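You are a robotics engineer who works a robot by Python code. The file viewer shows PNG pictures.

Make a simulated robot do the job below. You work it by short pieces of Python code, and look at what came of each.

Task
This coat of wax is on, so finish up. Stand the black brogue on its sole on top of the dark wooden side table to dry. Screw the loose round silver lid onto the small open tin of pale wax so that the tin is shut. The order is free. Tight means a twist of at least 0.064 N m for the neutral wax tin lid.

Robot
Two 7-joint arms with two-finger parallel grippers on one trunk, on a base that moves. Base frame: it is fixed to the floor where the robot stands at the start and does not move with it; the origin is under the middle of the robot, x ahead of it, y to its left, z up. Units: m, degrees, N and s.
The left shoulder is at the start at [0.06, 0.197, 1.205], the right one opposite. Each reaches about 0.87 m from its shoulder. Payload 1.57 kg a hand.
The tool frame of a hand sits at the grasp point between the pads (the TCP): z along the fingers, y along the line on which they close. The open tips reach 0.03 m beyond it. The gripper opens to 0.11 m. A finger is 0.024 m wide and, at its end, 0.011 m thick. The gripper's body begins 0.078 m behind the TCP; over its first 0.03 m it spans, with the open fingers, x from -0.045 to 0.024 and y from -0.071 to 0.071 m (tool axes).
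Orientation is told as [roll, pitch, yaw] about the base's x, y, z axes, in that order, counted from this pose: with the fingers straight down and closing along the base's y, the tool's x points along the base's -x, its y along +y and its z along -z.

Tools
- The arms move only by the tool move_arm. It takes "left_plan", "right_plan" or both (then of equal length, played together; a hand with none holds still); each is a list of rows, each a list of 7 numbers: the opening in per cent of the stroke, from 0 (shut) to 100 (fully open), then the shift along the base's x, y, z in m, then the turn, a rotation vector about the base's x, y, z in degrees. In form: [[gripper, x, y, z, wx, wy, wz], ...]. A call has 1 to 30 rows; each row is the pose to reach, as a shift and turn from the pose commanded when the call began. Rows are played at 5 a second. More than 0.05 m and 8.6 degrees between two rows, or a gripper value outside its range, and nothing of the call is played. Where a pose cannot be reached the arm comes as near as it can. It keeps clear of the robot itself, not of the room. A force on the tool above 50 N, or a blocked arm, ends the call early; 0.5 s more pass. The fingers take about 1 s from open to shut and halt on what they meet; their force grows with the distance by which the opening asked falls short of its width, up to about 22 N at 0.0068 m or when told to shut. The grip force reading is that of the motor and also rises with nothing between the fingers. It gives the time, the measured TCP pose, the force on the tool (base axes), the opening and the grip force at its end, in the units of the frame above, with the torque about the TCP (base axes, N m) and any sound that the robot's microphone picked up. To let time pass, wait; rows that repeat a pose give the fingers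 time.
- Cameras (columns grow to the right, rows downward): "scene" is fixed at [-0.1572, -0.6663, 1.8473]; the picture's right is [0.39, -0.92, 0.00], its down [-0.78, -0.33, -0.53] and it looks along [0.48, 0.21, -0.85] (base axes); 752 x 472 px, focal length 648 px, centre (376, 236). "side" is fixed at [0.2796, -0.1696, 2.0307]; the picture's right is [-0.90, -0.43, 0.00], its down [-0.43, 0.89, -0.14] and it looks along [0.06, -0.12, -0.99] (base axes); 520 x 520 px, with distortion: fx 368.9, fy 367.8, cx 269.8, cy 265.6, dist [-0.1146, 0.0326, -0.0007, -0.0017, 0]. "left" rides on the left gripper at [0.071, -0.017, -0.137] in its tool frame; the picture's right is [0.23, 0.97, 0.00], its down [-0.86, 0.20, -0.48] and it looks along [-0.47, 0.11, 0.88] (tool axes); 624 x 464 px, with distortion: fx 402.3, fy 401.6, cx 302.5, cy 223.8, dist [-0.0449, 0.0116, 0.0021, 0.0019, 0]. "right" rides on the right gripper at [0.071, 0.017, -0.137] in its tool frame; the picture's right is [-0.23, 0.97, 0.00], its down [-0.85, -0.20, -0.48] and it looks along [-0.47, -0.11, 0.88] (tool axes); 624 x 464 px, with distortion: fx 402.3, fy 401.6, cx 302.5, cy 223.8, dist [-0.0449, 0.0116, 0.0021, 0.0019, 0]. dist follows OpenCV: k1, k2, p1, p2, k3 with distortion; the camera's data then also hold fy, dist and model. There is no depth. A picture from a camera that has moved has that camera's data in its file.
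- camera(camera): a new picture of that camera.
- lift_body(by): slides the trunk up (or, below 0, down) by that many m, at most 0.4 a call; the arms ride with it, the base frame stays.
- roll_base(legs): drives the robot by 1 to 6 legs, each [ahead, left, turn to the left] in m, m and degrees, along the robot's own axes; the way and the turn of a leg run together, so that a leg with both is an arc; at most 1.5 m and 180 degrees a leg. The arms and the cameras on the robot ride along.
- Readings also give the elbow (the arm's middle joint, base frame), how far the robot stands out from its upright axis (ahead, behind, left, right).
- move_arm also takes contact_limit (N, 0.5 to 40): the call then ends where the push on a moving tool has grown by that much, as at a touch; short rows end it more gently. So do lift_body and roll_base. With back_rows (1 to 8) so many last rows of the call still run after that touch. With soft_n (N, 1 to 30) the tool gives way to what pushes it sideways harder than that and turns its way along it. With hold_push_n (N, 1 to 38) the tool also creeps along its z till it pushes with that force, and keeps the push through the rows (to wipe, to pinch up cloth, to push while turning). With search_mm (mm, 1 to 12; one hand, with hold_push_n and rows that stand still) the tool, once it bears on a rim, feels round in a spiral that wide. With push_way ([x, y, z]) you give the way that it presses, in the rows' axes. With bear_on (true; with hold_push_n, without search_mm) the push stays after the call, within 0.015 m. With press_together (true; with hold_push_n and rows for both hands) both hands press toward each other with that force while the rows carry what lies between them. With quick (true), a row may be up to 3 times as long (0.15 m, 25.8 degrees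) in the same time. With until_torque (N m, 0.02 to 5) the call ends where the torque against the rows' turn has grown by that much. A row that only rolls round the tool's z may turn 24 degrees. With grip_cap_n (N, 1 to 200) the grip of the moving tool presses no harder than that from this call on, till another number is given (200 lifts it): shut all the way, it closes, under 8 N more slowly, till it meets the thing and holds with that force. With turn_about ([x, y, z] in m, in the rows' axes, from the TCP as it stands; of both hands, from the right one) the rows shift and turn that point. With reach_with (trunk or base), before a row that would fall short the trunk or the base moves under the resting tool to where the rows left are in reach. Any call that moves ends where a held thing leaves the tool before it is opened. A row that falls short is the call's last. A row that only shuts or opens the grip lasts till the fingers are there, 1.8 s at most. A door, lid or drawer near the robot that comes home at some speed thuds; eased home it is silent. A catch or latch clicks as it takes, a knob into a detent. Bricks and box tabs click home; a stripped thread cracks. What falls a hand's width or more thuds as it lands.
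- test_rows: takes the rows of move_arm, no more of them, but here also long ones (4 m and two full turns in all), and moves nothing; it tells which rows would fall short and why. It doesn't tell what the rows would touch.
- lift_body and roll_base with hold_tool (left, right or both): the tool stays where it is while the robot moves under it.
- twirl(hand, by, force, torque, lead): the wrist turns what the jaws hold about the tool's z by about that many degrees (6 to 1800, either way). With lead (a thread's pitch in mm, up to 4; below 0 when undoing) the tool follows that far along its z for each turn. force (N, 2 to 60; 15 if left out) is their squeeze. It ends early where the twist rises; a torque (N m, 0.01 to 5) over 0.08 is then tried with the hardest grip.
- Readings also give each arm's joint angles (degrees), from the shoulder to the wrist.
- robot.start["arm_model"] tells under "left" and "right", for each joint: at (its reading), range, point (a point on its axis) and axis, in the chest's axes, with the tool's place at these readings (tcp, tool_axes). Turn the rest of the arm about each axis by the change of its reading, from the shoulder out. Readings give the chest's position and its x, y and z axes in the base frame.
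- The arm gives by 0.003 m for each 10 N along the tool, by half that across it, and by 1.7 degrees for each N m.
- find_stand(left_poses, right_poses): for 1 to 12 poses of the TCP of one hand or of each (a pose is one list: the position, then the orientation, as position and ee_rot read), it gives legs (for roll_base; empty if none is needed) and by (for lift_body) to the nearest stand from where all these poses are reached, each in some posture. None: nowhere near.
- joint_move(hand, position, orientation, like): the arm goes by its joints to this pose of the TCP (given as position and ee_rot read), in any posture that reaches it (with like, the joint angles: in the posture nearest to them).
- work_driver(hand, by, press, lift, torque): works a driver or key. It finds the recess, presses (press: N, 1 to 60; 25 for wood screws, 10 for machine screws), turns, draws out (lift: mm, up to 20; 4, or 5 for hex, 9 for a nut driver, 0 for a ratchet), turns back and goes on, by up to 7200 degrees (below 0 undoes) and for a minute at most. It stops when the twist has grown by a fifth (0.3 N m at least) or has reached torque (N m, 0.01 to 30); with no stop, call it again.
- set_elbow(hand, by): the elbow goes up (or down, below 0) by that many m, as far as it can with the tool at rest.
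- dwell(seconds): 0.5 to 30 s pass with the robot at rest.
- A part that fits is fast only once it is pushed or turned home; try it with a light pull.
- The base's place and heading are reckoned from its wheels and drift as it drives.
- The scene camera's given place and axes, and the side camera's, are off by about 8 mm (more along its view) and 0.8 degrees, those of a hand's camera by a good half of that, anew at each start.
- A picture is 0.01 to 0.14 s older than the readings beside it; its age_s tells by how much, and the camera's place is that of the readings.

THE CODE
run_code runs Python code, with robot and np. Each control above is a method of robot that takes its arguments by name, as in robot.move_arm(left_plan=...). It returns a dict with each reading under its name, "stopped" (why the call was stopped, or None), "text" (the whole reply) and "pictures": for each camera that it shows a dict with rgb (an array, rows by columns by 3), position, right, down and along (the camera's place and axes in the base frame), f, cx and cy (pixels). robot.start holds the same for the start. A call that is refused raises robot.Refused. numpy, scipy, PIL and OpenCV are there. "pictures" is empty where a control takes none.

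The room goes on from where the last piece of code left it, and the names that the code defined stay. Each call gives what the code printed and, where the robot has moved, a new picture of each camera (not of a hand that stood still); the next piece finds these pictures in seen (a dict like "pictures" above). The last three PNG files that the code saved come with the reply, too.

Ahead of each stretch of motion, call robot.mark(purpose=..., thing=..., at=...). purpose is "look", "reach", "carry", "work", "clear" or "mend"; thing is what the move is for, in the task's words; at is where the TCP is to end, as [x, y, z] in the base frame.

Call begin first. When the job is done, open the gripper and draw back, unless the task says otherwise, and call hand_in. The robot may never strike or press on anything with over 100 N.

Request:
begin()

```text
The code runs in /workdir/runs/start0.
time: 0.0
left_position: [0.5169, -0.0531, 1.062]
left_ee_rot: [0.0, 0.0, 0.0]
left_contact_force: [0.1, -0.5, 0.2]
left_wrist_torque: [0.0, -0.01, 0.04]
left_width: 0.1101
left_grasp_force: 0.1
left_joint angles: [9.1, 63.4, 74.0, 77.4, 119.7, -81.7, -117.6]
left_elbow: [0.3444, 0.2065, 1.3371]
right_position: [0.3304, -0.3996, 1.1678]
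right_ee_rot: [0.1, 0.1, 0.1]
right_contact_force: [0.2, 0.8, -1.0]
right_wrist_torque: [0.01, 0.0, -0.02]
right_width: 0.1102
right_grasp_force: 0.1
right_joint angles: [17.8, 1.3, -19.5, 114.5, 0.5, 64.3, -37.5]
right_elbow: [0.0932, -0.2242, 1.5152]
trunk travel left (down, up): [-0.7, 0.29]
robot x, y, heading: [0.0024, 0.0016, 0.0]
stands out: [0.567, 0.31, 0.29, 0.472]
chest position: [0.0014, -0.0013, 1.2044]
chest axes: [[1.0, 0.0, -0.0021], [0.0, 1.0, 0.0011], [0.0021, -0.0011, 1.0]]
at 0 s; pictures: scene, right, left, side
```

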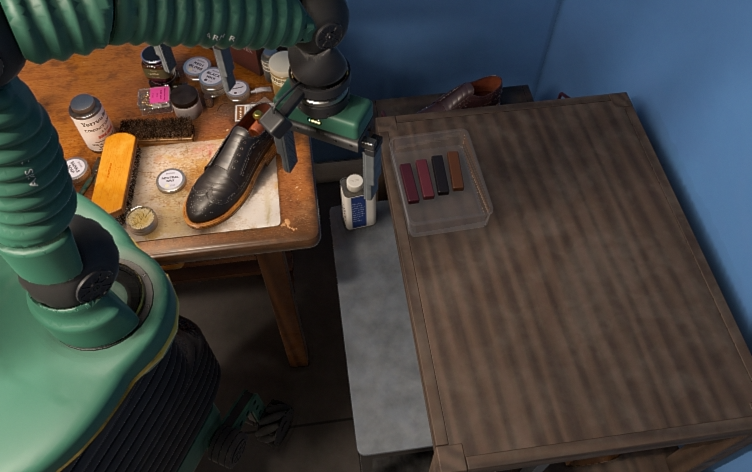

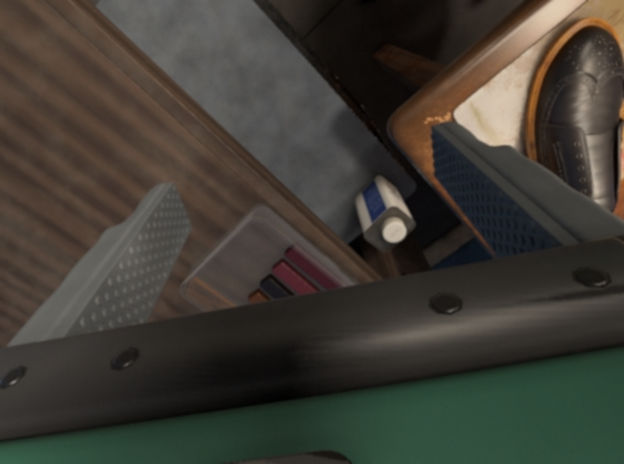

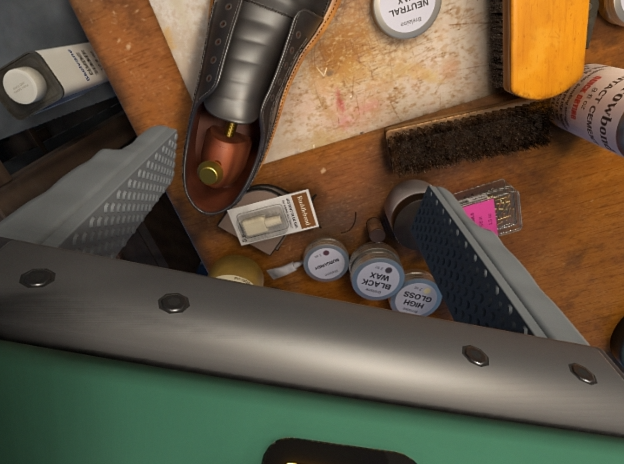

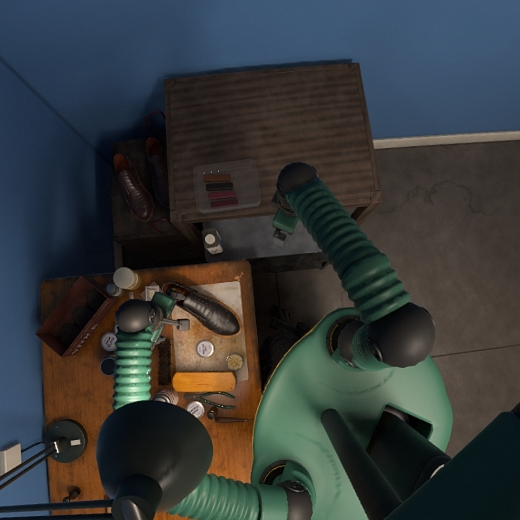

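```python
from PIL import Image
import cv2, json
S=robot.start
print(S.keys())
P=S['pictures']
for k,v in P.items():
    print(k,{a:(b if a!='rgb' else b.shape) for a,b in v.items()})
print(S['arm_model'])
def crop(p,box,s,name):
    im=Image.fromarray(p['rgb']).crop(box); im=im.resize((im.width*s,im.height*s),Image.BICUBIC); im.save(name)
crop(P['scene'],(40,30,340,270),4,'a.png')
crop(P['side'],(90,240,290,440),5,'b.png')
crop(P['left'],(100,0,624,330),2,'c.png')
```

```text
dict_keys(['stopped', 'text', 'time', 'left_position', 'left_ee_rot', 'left_contact_force', 'left_wrist_torque', 'left_width', 'left_grasp_force', 'left_joint angles', 'left_elbow', 'right_position', 'right_ee_rot', 'right_contact_force', 'right_wrist_torque', 'right_width', 'right_grasp_force', 'right_joint angles', 'right_elbow', 'trunk travel left (down, up)', 'robot x, y, heading', 'stands out', 'chest position', 'chest axes', 'pictures', 'arm_model'])
scene {'position': array([-0.1572, -0.6663,  1.8473]), 'right': array([ 0.3925, -0.9197,  0.    ]), 'down': array([-0.7817, -0.3336, -0.5269]), 'along': array([ 0.4846,  0.2068, -0.8499]), 'f': 648.4, 'cx': 376.0, 'cy': 236.0, 'age_s': 0.114, 'rgb': (472, 752, 3)}
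right {'position': array([ 0.2611, -0.3841,  1.3052]), 'right': array([ 2.255e-01,  9.742e-01, -3.000e-04]), 'down': array([ 0.8564, -0.1982,  0.4768]), 'along': array([ 0.4645, -0.1078, -0.879 ]), 'f': 402.3, 'cx': 302.5, 'cy': 223.8, 'fy': 401.6, 'dist': array([-0.0449,  0.0116,  0.0021,  0.0019,  0.    ]), 'model': 'radial', 'age_s': 0.108, 'rgb': (464, 624, 3)}
left {'position': array([ 0.4458, -0.0694,  1.2004]), 'right': array([-0.2278,  0.9737,  0.001 ]), 'down': array([0.8554, 0.1996, 0.478 ]), 'along': array([ 0.4653,  0.1097, -0.8784]), 'f': 402.3, 'cx': 302.5, 'cy': 223.8, 'fy': 401.6, 'dist': array([-0.0449,  0.0116,  0.0021,  0.0019,  0.    ]), 'model': 'radial', 'age_s': 0.109, 'rgb': (464, 624, 3)}
side {'position': array([ 0.2796, -0.1696,  2.0307]), 'right': array([-0.9016, -0.4325,  0.    ]), 'down': array([-0.4285,  0.8933, -0.1359]), 'along': array([ 0.0588, -0.1225, -0.9907]), 'f': 368.9, 'cx': 269.8, 'cy': 265.6, 'fy': 367.8, 'dist': array([-0.1146,  0.0326, -0.0007, -0.0017,  0.    ]), 'model': 'radial', 'age_s': 0.105, 'rgb': (520, 520, 3)}
{'left': {'at': [9.08, 63.36, 73.96, 77.41, 119.71, -81.71, -117.64], 'range': [[-129.0, 129.0], [-18.0, 155.0], [-147.0, 147.0], [2.0, 147.0], [-164.0, 164.0], [-115.0, 115.0], [-172.0, 172.0]], 'point': [[0.0577, 0.1984, -0.0991], [0.0575, 0.1985, 0.0009], [0.1396, 0.2117, 0.0428], [0.3411, 0.2095, 0.132], [0.4151, 0.1349, 0.1354], [0.5119, -0.0496, 0.1057], [0.5121, -0.0496, 0.0357]], 'axis': [[-0.0021, 0.0011, 1.0], [-0.1578, 0.9875, -0.0014], [-0.8817, -0.1416, -0.4501], [0.3837, 0.3399, -0.8586], [-0.4601, 0.8765, 0.1414], [-0.8856, -0.4645, -0.0025], [-0.0036, 0.0014, 1.0]], 'slides': [False, False, False, False, False, False, False], 'tcp': [0.5127, -0.0499, -0.1373], 'tool_axes': [[-1.0, -0.0007, -0.0036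], [-0.0007, 1.0, -0.0014], [0.0036, -0.0014, -1.0]]}, 'right': {'at': [17.82, 1.27, -19.48, 114.46, 0.51, 64.29, -37.52], 'range': [[-129.0, 129.0], [-18.0, 155.0], [-147.0, 147.0], [2.0, 147.0], [-164.0, 164.0], [-115.0, 115.0], [-172.0, 172.0]], 'point': [[0.0577, -0.1959, -0.0987], [0.0575, -0.1958, 0.0013], [0.0592, -0.1964, 0.0945], [0.0916, -0.2191, 0.3112], [0.1748, -0.2826, 0.3006], [0.3254, -0.3981, 0.2099], [0.3256, -0.3982, 0.1399]], 'axis': [[0.0021, -0.0011, -1.0], [0.3061, 0.952, -0.0004], [0.019, -0.0057, 0.9998], [0.606, 0.7954, -0.007], [0.716, -0.5493, -0.4309], [0.6091, 0.7931, 0.0011], [0.0032, -0.0011, -1.0]], 'slides': [False, False, False, False, False, False, False], 'tcp': [0.3262, -0.3984, -0.0331], 'tool_axes': [[-1.0, 0.0001, -0.0032], [0.0001, 1.0, -0.0011], [0.0032, -0.0011, -1.0]]}}
at 0 s; pictures: a.png, b.png, c.png
```

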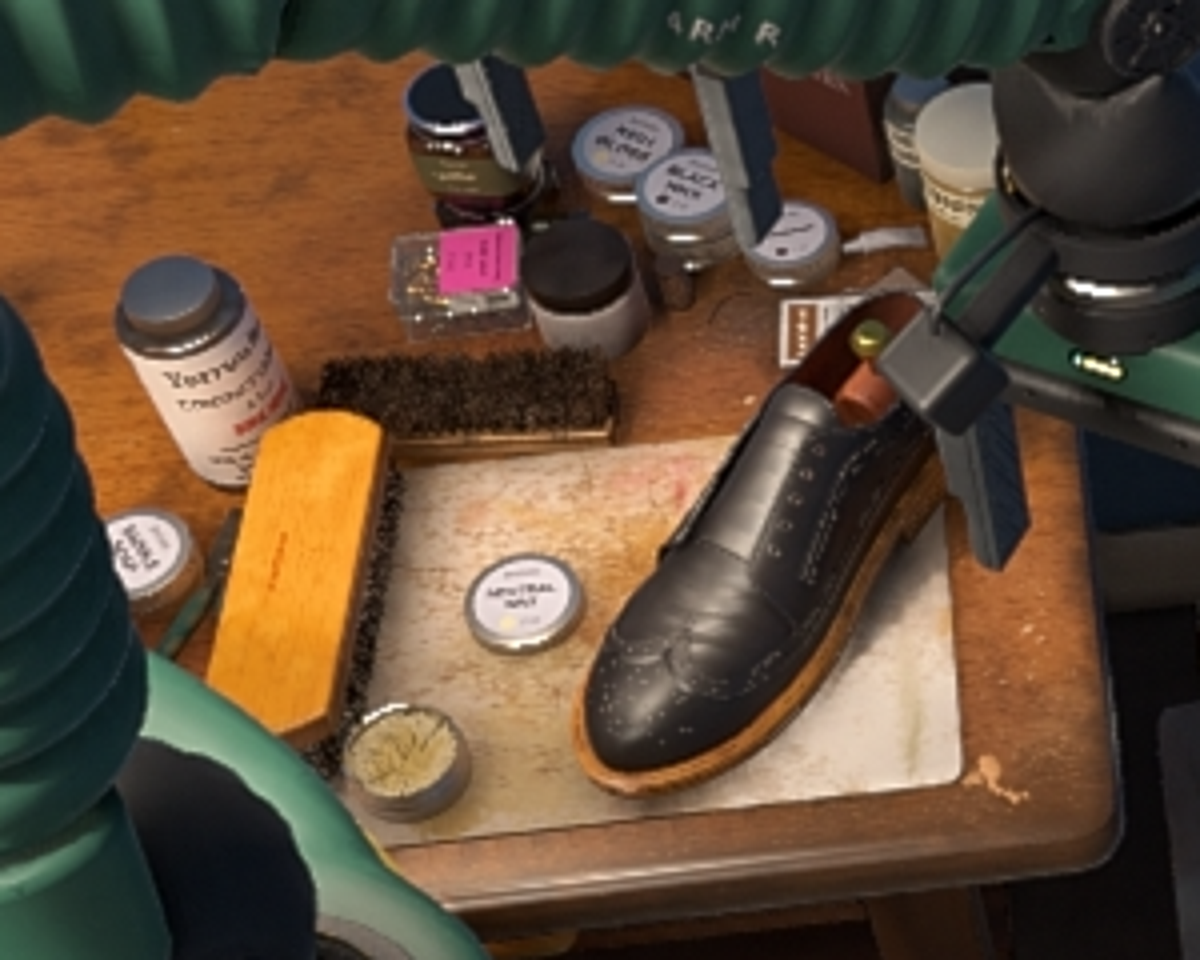

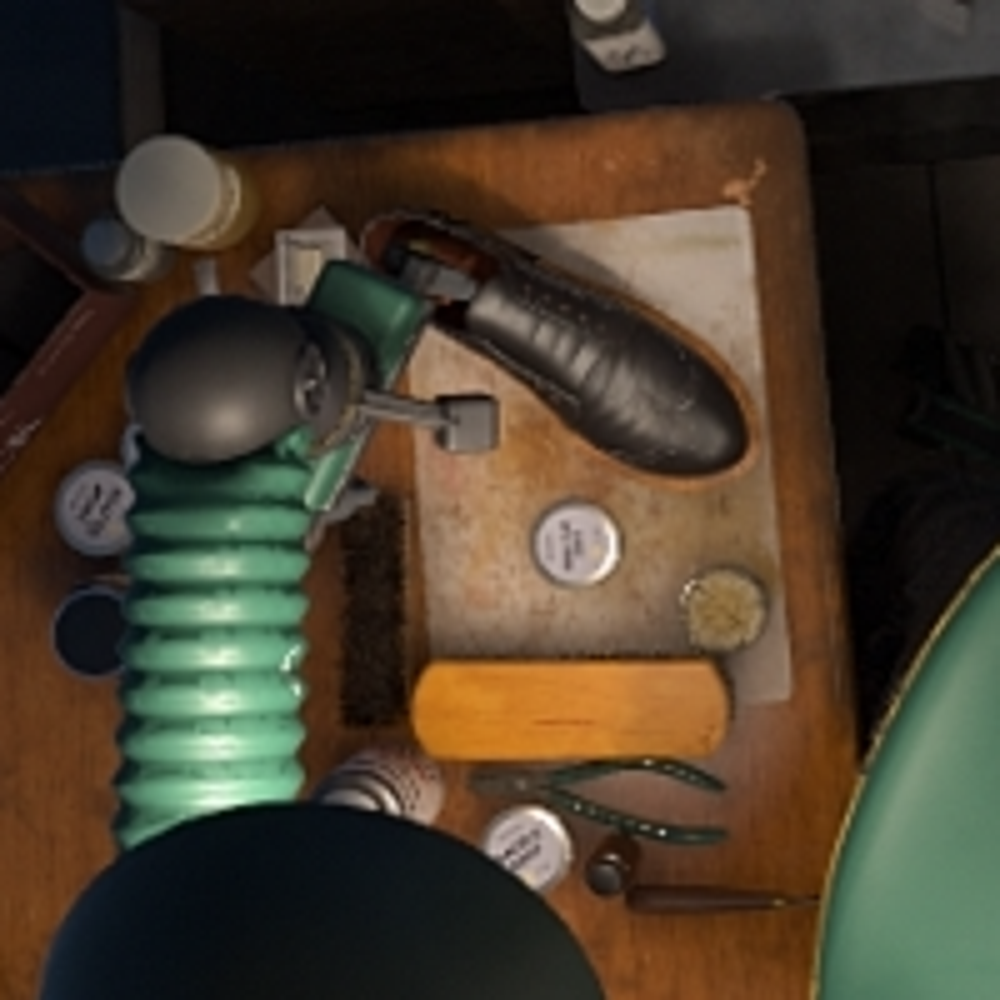

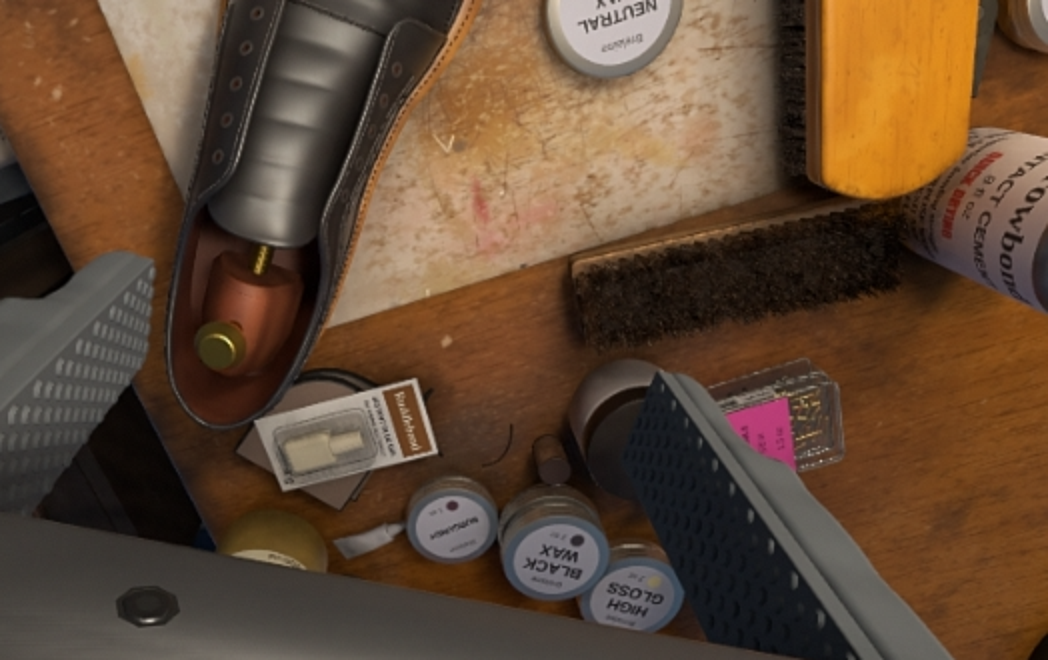

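```python
from scipy.spatial.transform import Rotation as Rot
np.set_printoptions(precision=4,suppress=True,linewidth=160)
def Kd(p):
    K=np.array([[p['f'],0,p['cx']],[0,p.get('fy',p['f']),p['cy']],[0,0,1.]])
    return K,np.array(p.get('dist',np.zeros(5)),float)
def Rc(p): 
    M=np.stack([p['right'],p['down'],p['along']],1).astype(float)
    U,_,Vt=np.linalg.svd(M); return U@Vt
def ray(p,uv):
    K,d=Kd(p)
    x=cv2.undistortPointsIter(np.array([[uv]],float),K,d,None,None,(3,50,1e-9))[0,0]
    v=Rc(p)@np.array([x[0],x[1],1.]); return np.array(p['position'],float),v/np.linalg.norm(v)
def proj(p,X):
    K,d=Kd(p); X=np.atleast_2d(X).astype(float)
    c=(X-p['position'])@Rc(p)
    return cv2.projectPoints(c,np.zeros(3),np.zeros(3),K,d)[0][:,0]
def onz(p,uv,z):
    o,v=ray(p,uv); return o+v*(z-o[2])/v[2]
def tri(obs):
    A=np.zeros((3,3));b=np.zeros(3);rs=[]
    for p,uv in obs:
        o,v=ray(p,uv);M=np.eye(3)-np.outer(v,v);A+=M;b+=M@o;rs.append((o,M))
    X=np.linalg.solve(A,b)
    return X,[round(float(np.linalg.norm(M@(X-o))),4) for o,M in rs]
sa=lambda x,y:(40+x/4-.5,30+y/4-.5)
sb=lambda x,y:(90+x/5-.5,240+y/5-.5)
sc=lambda x,y:(100+x/2-.5,y/2-.5)
SC,SD,L0,R0=P['scene'],P['side'],P['left'],P['right']
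print('lid',tri([(SC,sa(523,599)),(SD,sb(576,543))]))
print('lid3',tri([(SC,sa(523,599)),(SD,sb(576,543)),(L0,sc(614,6))]))
print('tin',tri([(SC,sa(402,752)),(SD,sb(724,609))]))
print('matcorner',tri([(SC,sa(960,782)),(SD,sb(748,207))]),tri([(SC,sa(960,782)),(SD,sb(748,207)),(R0,(453,111))]))
print('stain',tri([(SC,sa(988,770)),(SD,sb(738,190)),(R0,(436,120))]))
print('knob',tri([(SC,sa(869,333)),(L0,sc(218,350))]))
print('blackwax',tri([(SC,sa(688,186)),(L0,sc(555,557))]))
print('red stain',tri([(SC,sa(681,490)),(L0,sc(480,203))]))
print('spot',tri([(SC,sa(749,399)),(L0,sc(446,341))]))
print('bottlecap',tri([(SC,(354,181)),(SD,(210,240)),(L0,(24,84)),(R0,(394,231))]))
print('sidetable corners')
for a,b in [((627,93),(164,79)),((376,118),(171,222)),((440,470),(381,201))]:
    print(tri([(SC,a),(SD,b)]))
crop(SC,(330,60,752,472),3,'a.png')
crop(SD,(100,40,400,290),4,'b.png')
crop(R0,(312,0,624,300),3,'c.png')
```

```text
lid (array([0.4213, 0.0294, 0.7776]), [0.0107, 0.0107])
lid3 (array([0.4194, 0.0261, 0.7819]), [0.0113, 0.0105, 0.0032])
tin (array([0.3116, 0.0233, 0.7914]), [0.0111, 0.0111])
matcorner (array([ 0.4177, -0.2243,  0.7657]), [0.012, 0.012]) (array([ 0.4184, -0.2226,  0.7707]), [0.0128, 0.0122, 0.0059])
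stain (array([ 0.4315, -0.234 ,  0.7608]), [0.0132, 0.0095, 0.0041])
knob (array([ 0.5671, -0.1109,  0.8975]), [0.0118, 0.0118])
blackwax (array([0.6885, 0.0842, 0.8123]), [0.0127, 0.0127])
red stain (array([ 0.5141, -0.0065,  0.7766]), [0.0087, 0.0087])
spot (array([ 0.59  , -0.004 ,  0.7723]), [0.0111, 0.0111])
bottlecap (array([ 0.5684, -0.3177,  0.7902]), [0.017, 0.009, 0.007, 0.006])
sidetable corners
(array([ 1.0095, -0.7812,  0.7999]), [0.0102, 0.0102])
(array([ 0.7147, -0.3036,  0.8096]), [0.0099, 0.0099])
(array([ 0.0927, -0.6797,  0.8163]), [0.0139, 0.0139])
at 0 s; pictures: a.png, b.png, c.png
```

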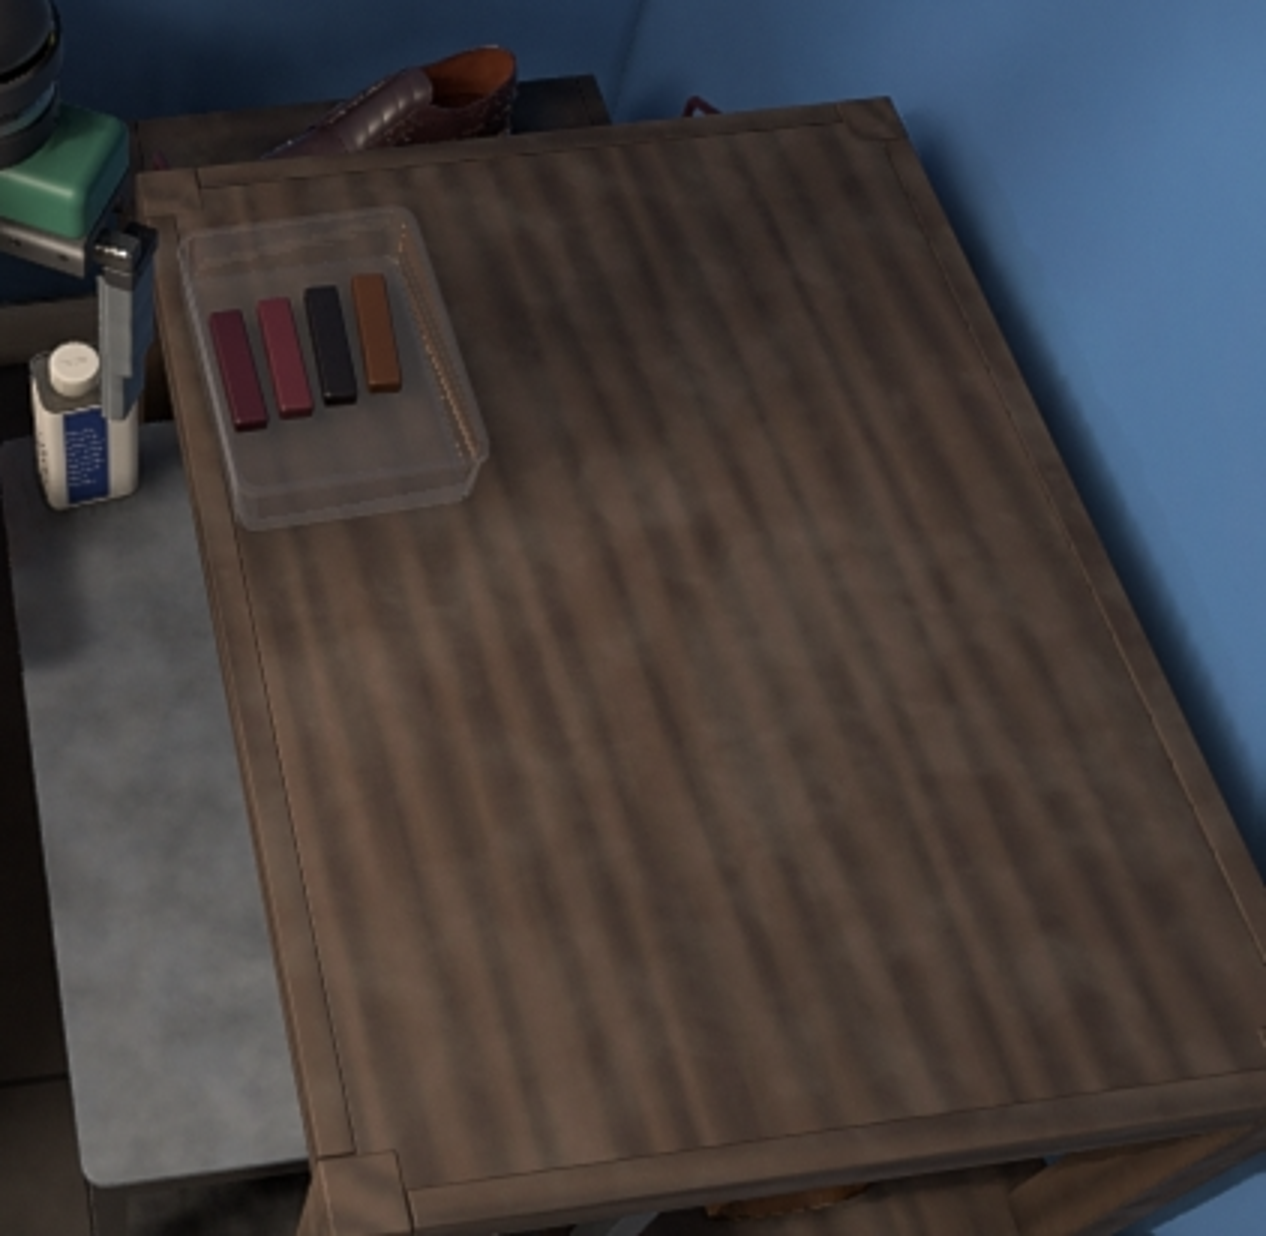

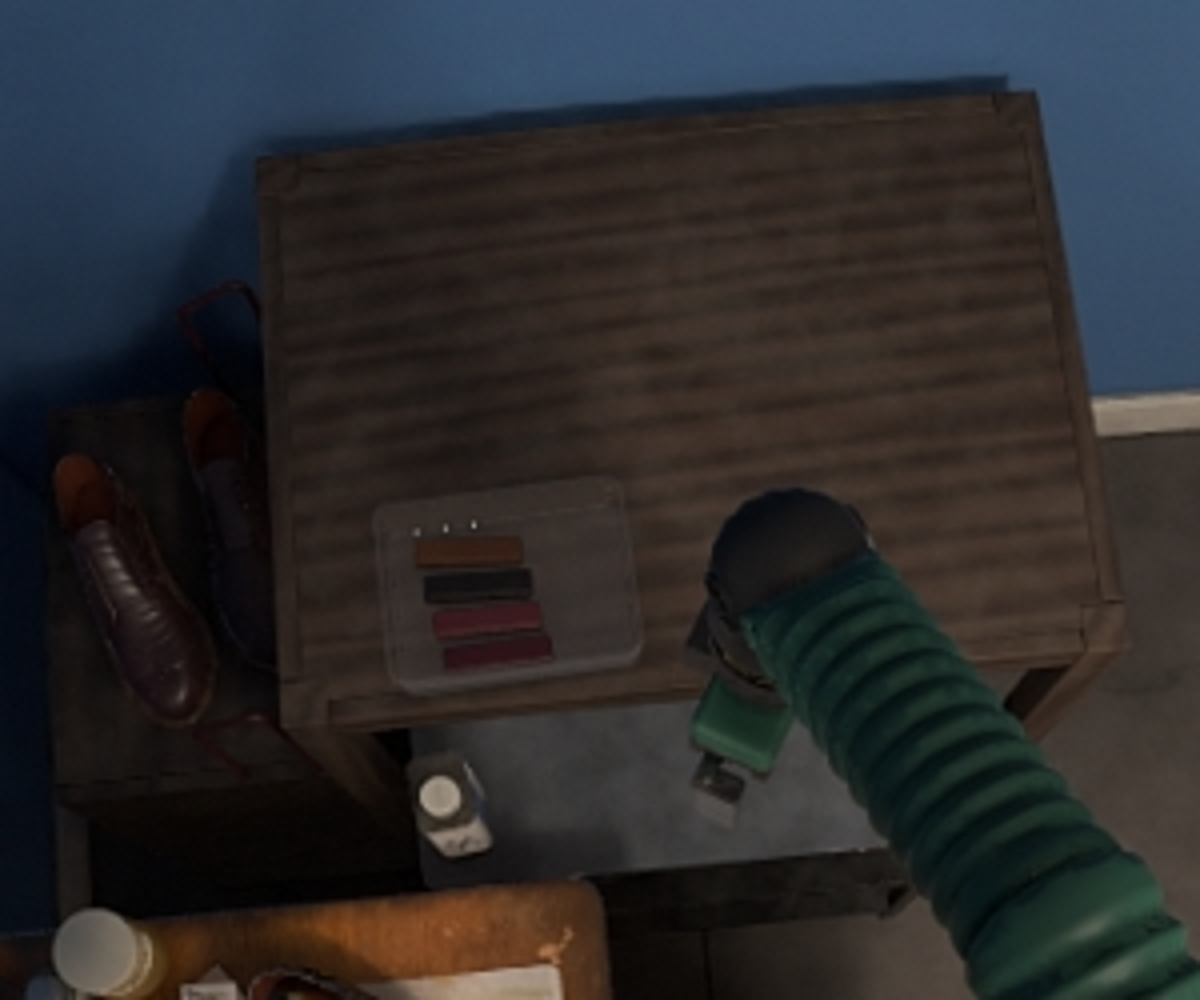

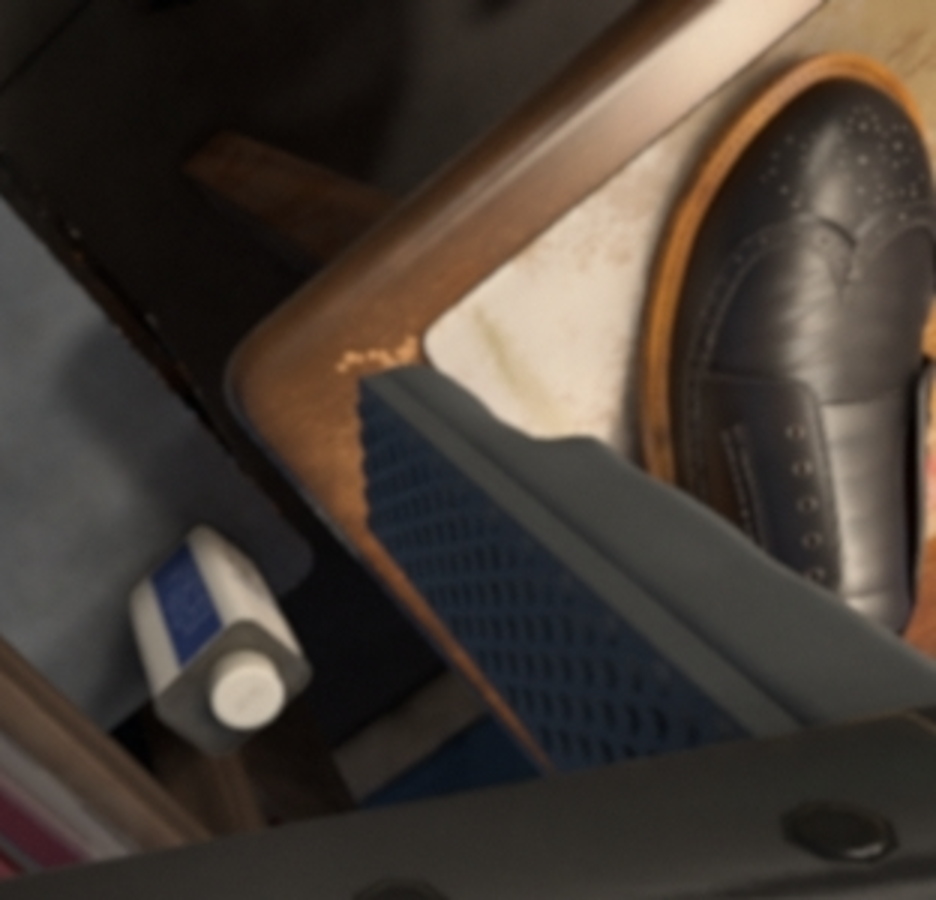

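```python
from PIL import ImageDraw
R_home=np.diag([-1.,1,-1])
def Rtool(rpy): return Rot.from_euler('xyz',rpy,degrees=True).as_matrix()@R_home
def tipcorners(pos,rpy,w,hw=0.012):
    R=Rtool(rpy); out=[]
    for sy in(-1,1):
        for (x,y,z) in [(hw,w/2,.03),(-hw,w/2,.03),(-hw,w/2+.011,.03),(hw,w/2+.011,.03),(hw,w/2,0),(-hw,w/2,0)]:
            out.append(np.array(pos)+R@np.array([x,sy*y,z]))
    return np.array(out)
def view(p,box,s,name,pts=None,lines=None,gamma=1.0,grid=0):
    a=p['rgb']
    if gamma!=1: a=(255*(a/255.)**gamma).astype(np.uint8)
    im=Image.fromarray(a).crop(box); im=im.resize((im.width*s,im.height*s),Image.BICUBIC)
    d=ImageDraw.Draw(im)
    T=lambda uv:((uv[0]-box[0]+.5)*s,(uv[1]-box[1]+.5)*s)
    if pts is not None:
        for uv in proj(p,pts):
            x,y=T(uv); d.ellipse([x-2,y-2,x+2,y+2],fill=(255,0,0))
    if lines is not None:
        for i,l in enumerate(lines):
            d.line([T(uv) for uv in proj(p,l)],fill=[(0,255,0),(255,0,0),(0,255,255),(255,255,0)][i%4],width=1)
    if name: im.save(name)
    return im
tl=tipcorners(S['left_position'],S['left_ee_rot'],.1101); tr=tipcorners(S['right_position'],S['right_ee_rot'],.1102)
view(L0,(0,80,624,330),2,'a.png',pts=tl)
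view(R0,(0,80,624,330),2,'b.png',pts=tr)
view(SC,(140,30,400,220),5,'c.png',pts=np.vstack([tl,tr]),gamma=.8)
```

```text
at 0 s; pictures: a.png, b.png, c.png
```

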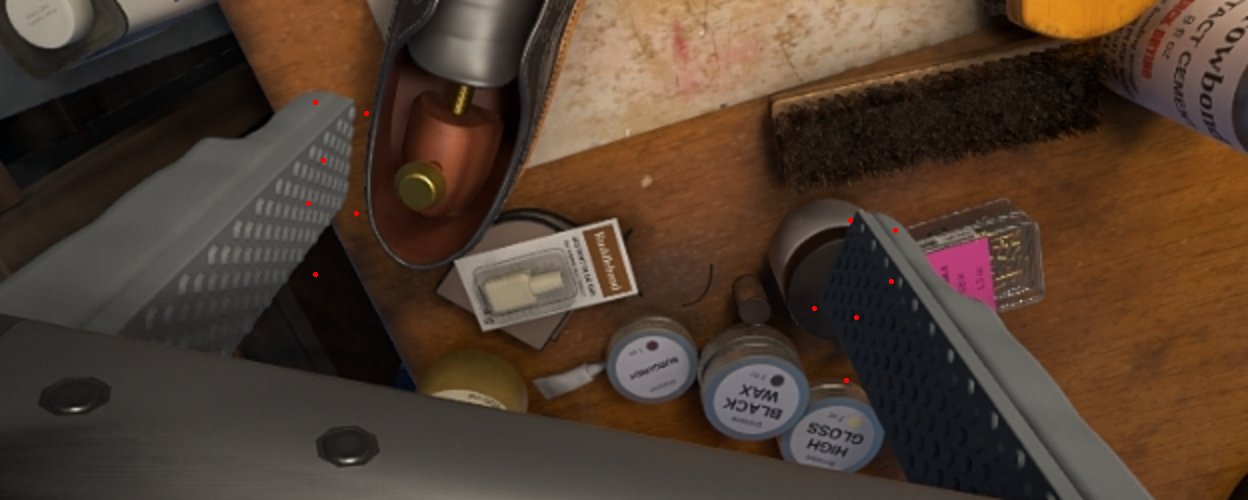

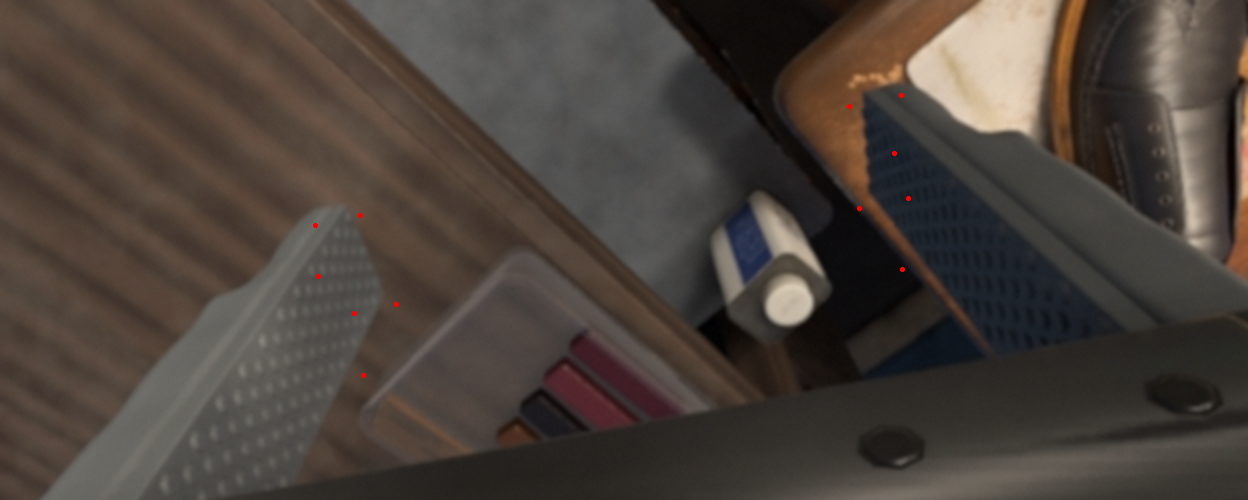

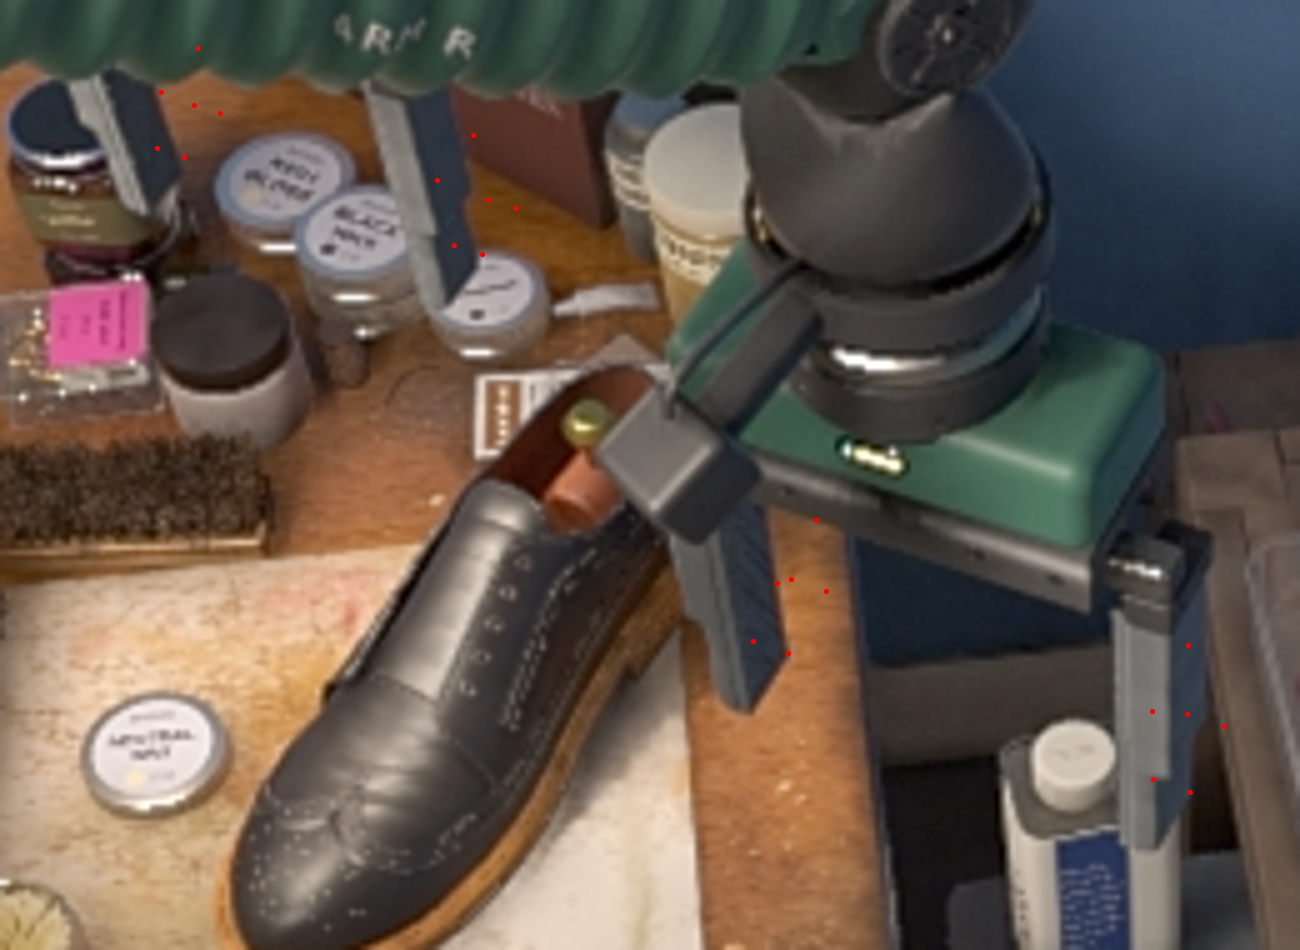

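```python
from scipy.optimize import least_squares
CAMS=['scene','side','left','right']
def adj(p,d):
    R=Rc(p); q=dict(p); R2=R@Rot.from_rotvec(d[3:]).as_matrix()
    q['position']=np.array(p['position'])+R@d[:3]; q['right'],q['down'],q['along']=R2[:,0],R2[:,1],R2[:,2]; return q
cv=lambda box,s:(lambda x,y:(box[0]+x/s-.5,box[1]+y/s-.5))
s5=cv((140,30),5); h2=cv((0,80),2); s3=cv((330,60),3); d4=cv((100,40),4); r3=cv((312,0),3)
# feature: list of (cam, pic, uv), plane tag
F={
'lid':([('scene',SC,sa(523,598)),('side',SD,sb(576,543))],None),
'tin':([('scene',SC,sa(402,752)),('side',SD,sb(724,609))],None),
'matc':([('scene',SC,sa(961,783)),('side',SD,sb(749,206)),('right',R0,r3(420,342))],'bench'),
'stain':([('scene',SC,sa(988,768)),('side',SD,sb(735,192)),('right',R0,r3(402,353))],'bench'),
'knob':([('scene',SC,sa(869,333)),('left',L0,sc(218,350))],None),
'bw':([('scene',SC,s5(329,249)),('left',L0,h2(777,377))],None),
'burg':([('scene',SC,s5(478,315)),('left',L0,h2(652,345))],None),
'red':([('scene',SC,sa(681,490)),('left',L0,sc(480,203))],'bench'),
'spot':([('scene',SC,s5(438,498)),('left',L0,h2(646,181))],'bench'),
'cap':([('scene',SC,s3(74,358)),('side',SD,d4(440,796)),('left',L0,(22.5,84.5)),('right',R0,r3(247,695))],None),
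'c1':([('scene',SC,s3(890,97)),('side',SD,d4(258,158))],'side'),
'c2':([('scene',SC,s3(138,172)),('side',SD,d4(281,727))],'side'),
'c3':([('scene',SC,s3(397,1151)),('side',SD,d4(1083,605))],'side'),
'card':([('scene',SC,s5(476,375)),('left',L0,h2(616,219))],None),
'st1':([('scene',SC,s3(213,313)),('side',SD,d4(446,668))],None),
'st2':([('scene',SC,s3(400,385)),('side',SD,d4(520,537))],None),
}
# finger-tip observations: cam,pic,uv,hand pose,(sx,sy,outer)
PL=(np.array(S['left_position']),Rtool(S['left_ee_rot']),.1101); PR=(np.array(S['right_position']),Rtool(S['right_ee_rot']),.1102)
TIP=[('scene',SC,s5(148,213),PL,(1,1,0)),('scene',SC,s5(181,172),PL,(-1,1,0)),('scene',SC,s5(443,305),PL,(1,-1,1)),('scene',SC,s5(477,265),PL,(-1,-1,1)),
('scene',SC,s5(750,712),PR,(1,1,0)),('scene',SC,s5(789,657),PR,(-1,1,0)),('scene',SC,s5(1155,848),PR,(1,-1,1)),('scene',SC,s5(1124,840),PR,(1,-1,0)),
('left',L0,h2(354,100),PL,(1,-1,0)),('left',L0,h2(347,195),PL,(-1,-1,0)),('left',L0,h2(860,212),PL,(1,1,0)),('left',L0,h2(826,293),PL,(-1,1,0)),
('right',R0,h2(349,208),PR,(1,-1,0)),('right',R0,h2(382,295),PR,(-1,-1,0)),('right',R0,h2(863,95),PR,(1,1,0)),('right',R0,h2(870,190),PR,(-1,1,0))]
PLANES={'bench':0.77,'side':0.81}
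def BA(extra=None,verbose=True):
    names=list(F)
    X0=[tri([(p,uv) for c,p,uv in F[n][0]])[0] for n in names]
    x0=np.r_[np.zeros(24),[.012,0.0,.03,0.008],[PLANES['bench'],PLANES['side']],np.ravel(X0)]
    def res(x,lab=False):
        D={c:x[6*i:6*i+6] for i,c in enumerate(CAMS)}; hw,dg,tz,th=x[24:28]; pl={'bench':x[28],'side':x[29]}; X=x[30:].reshape(-1,3)
        r=[];L=[]
        for c in CAMS:
            sp,sr=(np.array([.006,.006,.012]),np.radians(.6)) if c in('scene','side') else (np.array([.003,.003,.004]),np.radians(.35))
            r+=list(D[c][:3]/sp)+list(D[c][3:]/sr)
        r+=[(hw-.012)/.002,dg/.002,(tz-.03)/.002,(th-.008)/.003]
        for n,Xn in zip(names,X):
            for c,p,uv in F[n][0]:
                e=proj(adj(p,D[c]),Xn)[0]-uv; r+=list(e/.7); L.append((n,c,e.round(1)))
            if F[n][1]: r.append((Xn[2]-pl[F[n][1]])/.001)
        for c,p,uv,(pos,R,w),(sx,sy,o) in TIP:
            e=proj(adj(p,D[c]),pos+R@np.array([sx*hw,sy*(w/2+dg+o*th),tz]))[0]-uv; r+=list(e/(1. if c in('scene','side') else 2.)); L.append(('tip',c,e.round(1)))
        if extra: r+=list(extra(D,pl,dict(zip(names,X))))
        return L if lab else np.array(r)
    s=least_squares(res,x0,x_scale=.01,loss='soft_l1',f_scale=2)
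    x=s.x; D={c:x[6*i:6*i+6] for i,c in enumerate(CAMS)}
    cov=np.linalg.inv(s.jac.T@s.jac); sd=np.sqrt(np.diag(cov))
    if verbose:
        for c in CAMS: print(c,D[c][:3],np.degrees(D[c][3:]))
        print('tip',x[24:28],'planes',x[28:30],sd[28:30])
        for i,n in enumerate(names): print(n,x[30+3*i:33+3*i],sd[30+3*i:33+3*i])
        print([(a,b,tuple(e)) for a,b,e in res(x,True) if np.abs(e).max()>1.2])
    return D,dict(zip(names,x[30:].reshape(-1,3))),x
D,XF,xx=BA()
```

```text
scene [ 0.0037 -0.0095  0.001 ] [0.4594 0.3164 0.3414]
side [ 0.0029  0.003  -0.0003] [-0.039   0.1592  0.7432]
left [0.0003 0.0028 0.003 ] [-0.027  -0.1257 -0.0399]
right [-0.0001  0.0017  0.0042] [-0.1629  0.1299 -0.0663]
tip [0.011  0.0015 0.0298 0.0076] planes [0.8014 0.8493] [0.0047 0.0062]
lid [0.4225 0.0165 0.8138] [0.0033 0.0038 0.007 ]
tin [0.3159 0.0127 0.8245] [0.0028 0.0038 0.0067]
matc [ 0.4185 -0.2304  0.8013] [0.0021 0.0017 0.0047]
stain [ 0.4249 -0.2379  0.8014] [0.0023 0.0017 0.0047]
knob [ 0.5782 -0.1135  0.9073] [0.0019 0.001  0.0038]
bw [0.6768 0.0814 0.8325] [0.0067 0.0052 0.0098]
burg [0.6819 0.0124 0.8159] [0.0049 0.0028 0.0074]
red [ 0.5202 -0.0153  0.8018] [0.0018 0.0017 0.0047]
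spot [ 0.5929 -0.0138  0.8012] [0.0024 0.0018 0.0047]
cap [ 0.5722 -0.3198  0.8014] [0.0021 0.0015 0.0038]
c1 [ 0.9761 -0.775   0.8493] [0.0069 0.0045 0.0063]
c2 [ 0.7053 -0.3108  0.8493] [0.0044 0.0023 0.0062]
c3 [ 0.1428 -0.6883  0.8494] [0.0028 0.0028 0.0062]
card [ 0.5829 -0.0336  0.8855] [0.0041 0.0016 0.009 ]
st1 [ 0.5975 -0.4086  0.8662] [0.0041 0.0022 0.0062]
st2 [ 0.5933 -0.5375  0.8609] [0.0043 0.0025 0.0065]
[('matc', 'scene', (np.float64(0.4), np.float64(-1.5))), ('stain', 'scene', (np.float64(-1.4), np.float64(1.0))), ('stain', 'side', (np.float64(1.3), np.float64(-0.0))), ('stain', 'right', (np.float64(-0.0), np.float64(1.6))), ('card', 'scene', (np.float64(-9.6), np.float64(1.9)))]
at 0 s; pictures: none, as the robot has not moved
```

```python
F.pop('card'); D,XF,xx=BA()
def cal(c,p): return adj(p,D[c])
def ortho(p,z,xr,yr,res=0.0005,gamma=1.0,grid=0.02):
    xs=np.arange(xr[1],xr[0],-res); ys=np.arange(yr[1],yr[0],-res)
    Y,X=np.meshgrid(ys,xs); Pn=np.stack([X.ravel(),Y.ravel(),np.full(X.size,z)],1)
    K,d=Kd(p); c=(Pn-p['position'])@Rc(p); x=c[:,0]/c[:,2]; y=c[:,1]/c[:,2]; r2=x*x+y*y
    k=1+d[0]*r2+d[1]*r2*r2; xd=x*k+2*d[2]*x*y+d[3]*(r2+2*x*x); yd=y*k+d[2]*(r2+2*y*y)+2*d[3]*x*y
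    u=(K[0,0]*xd+K[0,2]).reshape(X.shape).astype(np.float32); v=(K[1,1]*yd+K[1,2]).reshape(X.shape).astype(np.float32)
    a=cv2.remap(p['rgb'],u,v,cv2.INTER_CUBIC); a=(255*(a/255.)**gamma).astype(np.uint8)
    im=Image.fromarray(a); dr=ImageDraw.Draw(im,'RGBA')
    if grid:
        for gx in np.arange(np.ceil(xr[0]/grid)*grid,xr[1],grid):
            r=(xr[1]-gx)/res; dr.line([(0,r),(im.width,r)],fill=(0,255,255,70)); dr.text((2,r),'%.2f'%gx,fill=(255,255,0,255))
        for gy in np.arange(np.ceil(yr[0]/grid)*grid,yr[1],grid):
            cc=(yr[1]-gy)/res; dr.line([(cc,0),(cc,im.height)],fill=(0,255,255,70)); dr.text((cc+2,2),'%.2f'%gy,fill=(255,255,0,255))
    return im
def hcat(ims,name):
    W=sum(i.width for i in ims); H=max(i.height for i in ims); o=Image.new('RGB',(W,H)); x=0
    for i in ims: o.paste(i,(x,0)); x+=i.width
    o.save(name)
zb=xx[28]
hcat([ortho(cal('side',SD),zb+.015,(.26,.66),(-.24,.14),gamma=.8),ortho(cal('scene',SC),zb+.015,(.26,.66),(-.24,.14),gamma=.8)],'a.png')
hcat([ortho(cal('left',L0),zb+.015,(.26,.66),(-.24,.14),gamma=.8),ortho(cal('right',R0),zb+.015,(.26,.66),(-.24,.14),gamma=.8)],'b.png')
ortho(cal('side',SD),xx[29],(-.1,1.1),(-1.25,.25),res=.0015,grid=.1,gamma=.7).save('c.png')
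```

```text
scene [ 0.0034 -0.0093  0.0011] [0.4713 0.3391 0.3946]
side [ 0.0029  0.0029 -0.0001] [-0.0356  0.1563  0.7935]
left [0.0004 0.0028 0.0031] [-0.0172 -0.1305 -0.0625]
right [-0.      0.0017  0.0044] [-0.1689  0.1218 -0.056 ]
tip [0.011  0.0014 0.0298 0.0079] planes [0.8016 0.8494] [0.0047 0.0062]
lid [0.4229 0.0163 0.8142] [0.0033 0.0038 0.007 ]
tin [0.3163 0.0126 0.8248] [0.0028 0.0038 0.0067]
matc [ 0.4186 -0.2306  0.8016] [0.0021 0.0017 0.0048]
stain [ 0.425  -0.2381  0.8016] [0.0023 0.0017 0.0048]
knob [ 0.5783 -0.1135  0.907 ] [0.0018 0.001  0.0037]
bw [0.6768 0.0813 0.8324] [0.0067 0.0052 0.0098]
burg [0.6822 0.0125 0.8154] [0.0049 0.0028 0.0073]
red [ 0.5202 -0.0154  0.802 ] [0.0018 0.0017 0.0047]
spot [ 0.5928 -0.0139  0.8014] [0.0024 0.0018 0.0047]
cap [ 0.5724 -0.3199  0.8012] [0.0021 0.0015 0.0038]
c1 [ 0.9757 -0.7756  0.8494] [0.0069 0.0045 0.0063]
c2 [ 0.7054 -0.3111  0.8493] [0.0044 0.0023 0.0062]
c3 [ 0.1426 -0.6881  0.8495] [0.0029 0.0028 0.0062]
st1 [ 0.5975 -0.4089  0.8663] [0.0041 0.0022 0.0063]
st2 [ 0.5932 -0.5377  0.8609] [0.0043 0.0025 0.0065]
[('matc', 'scene', (np.float64(0.4), np.float64(-1.4))), ('stain', 'scene', (np.float64(-1.4), np.float64(1.0))), ('stain', 'side', (np.float64(1.3), np.float64(-0.0))), ('stain', 'right', (np.float64(-0.0), np.float64(1.6)))]
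at 0 s; pictures: a.png, b.png, c.png
```

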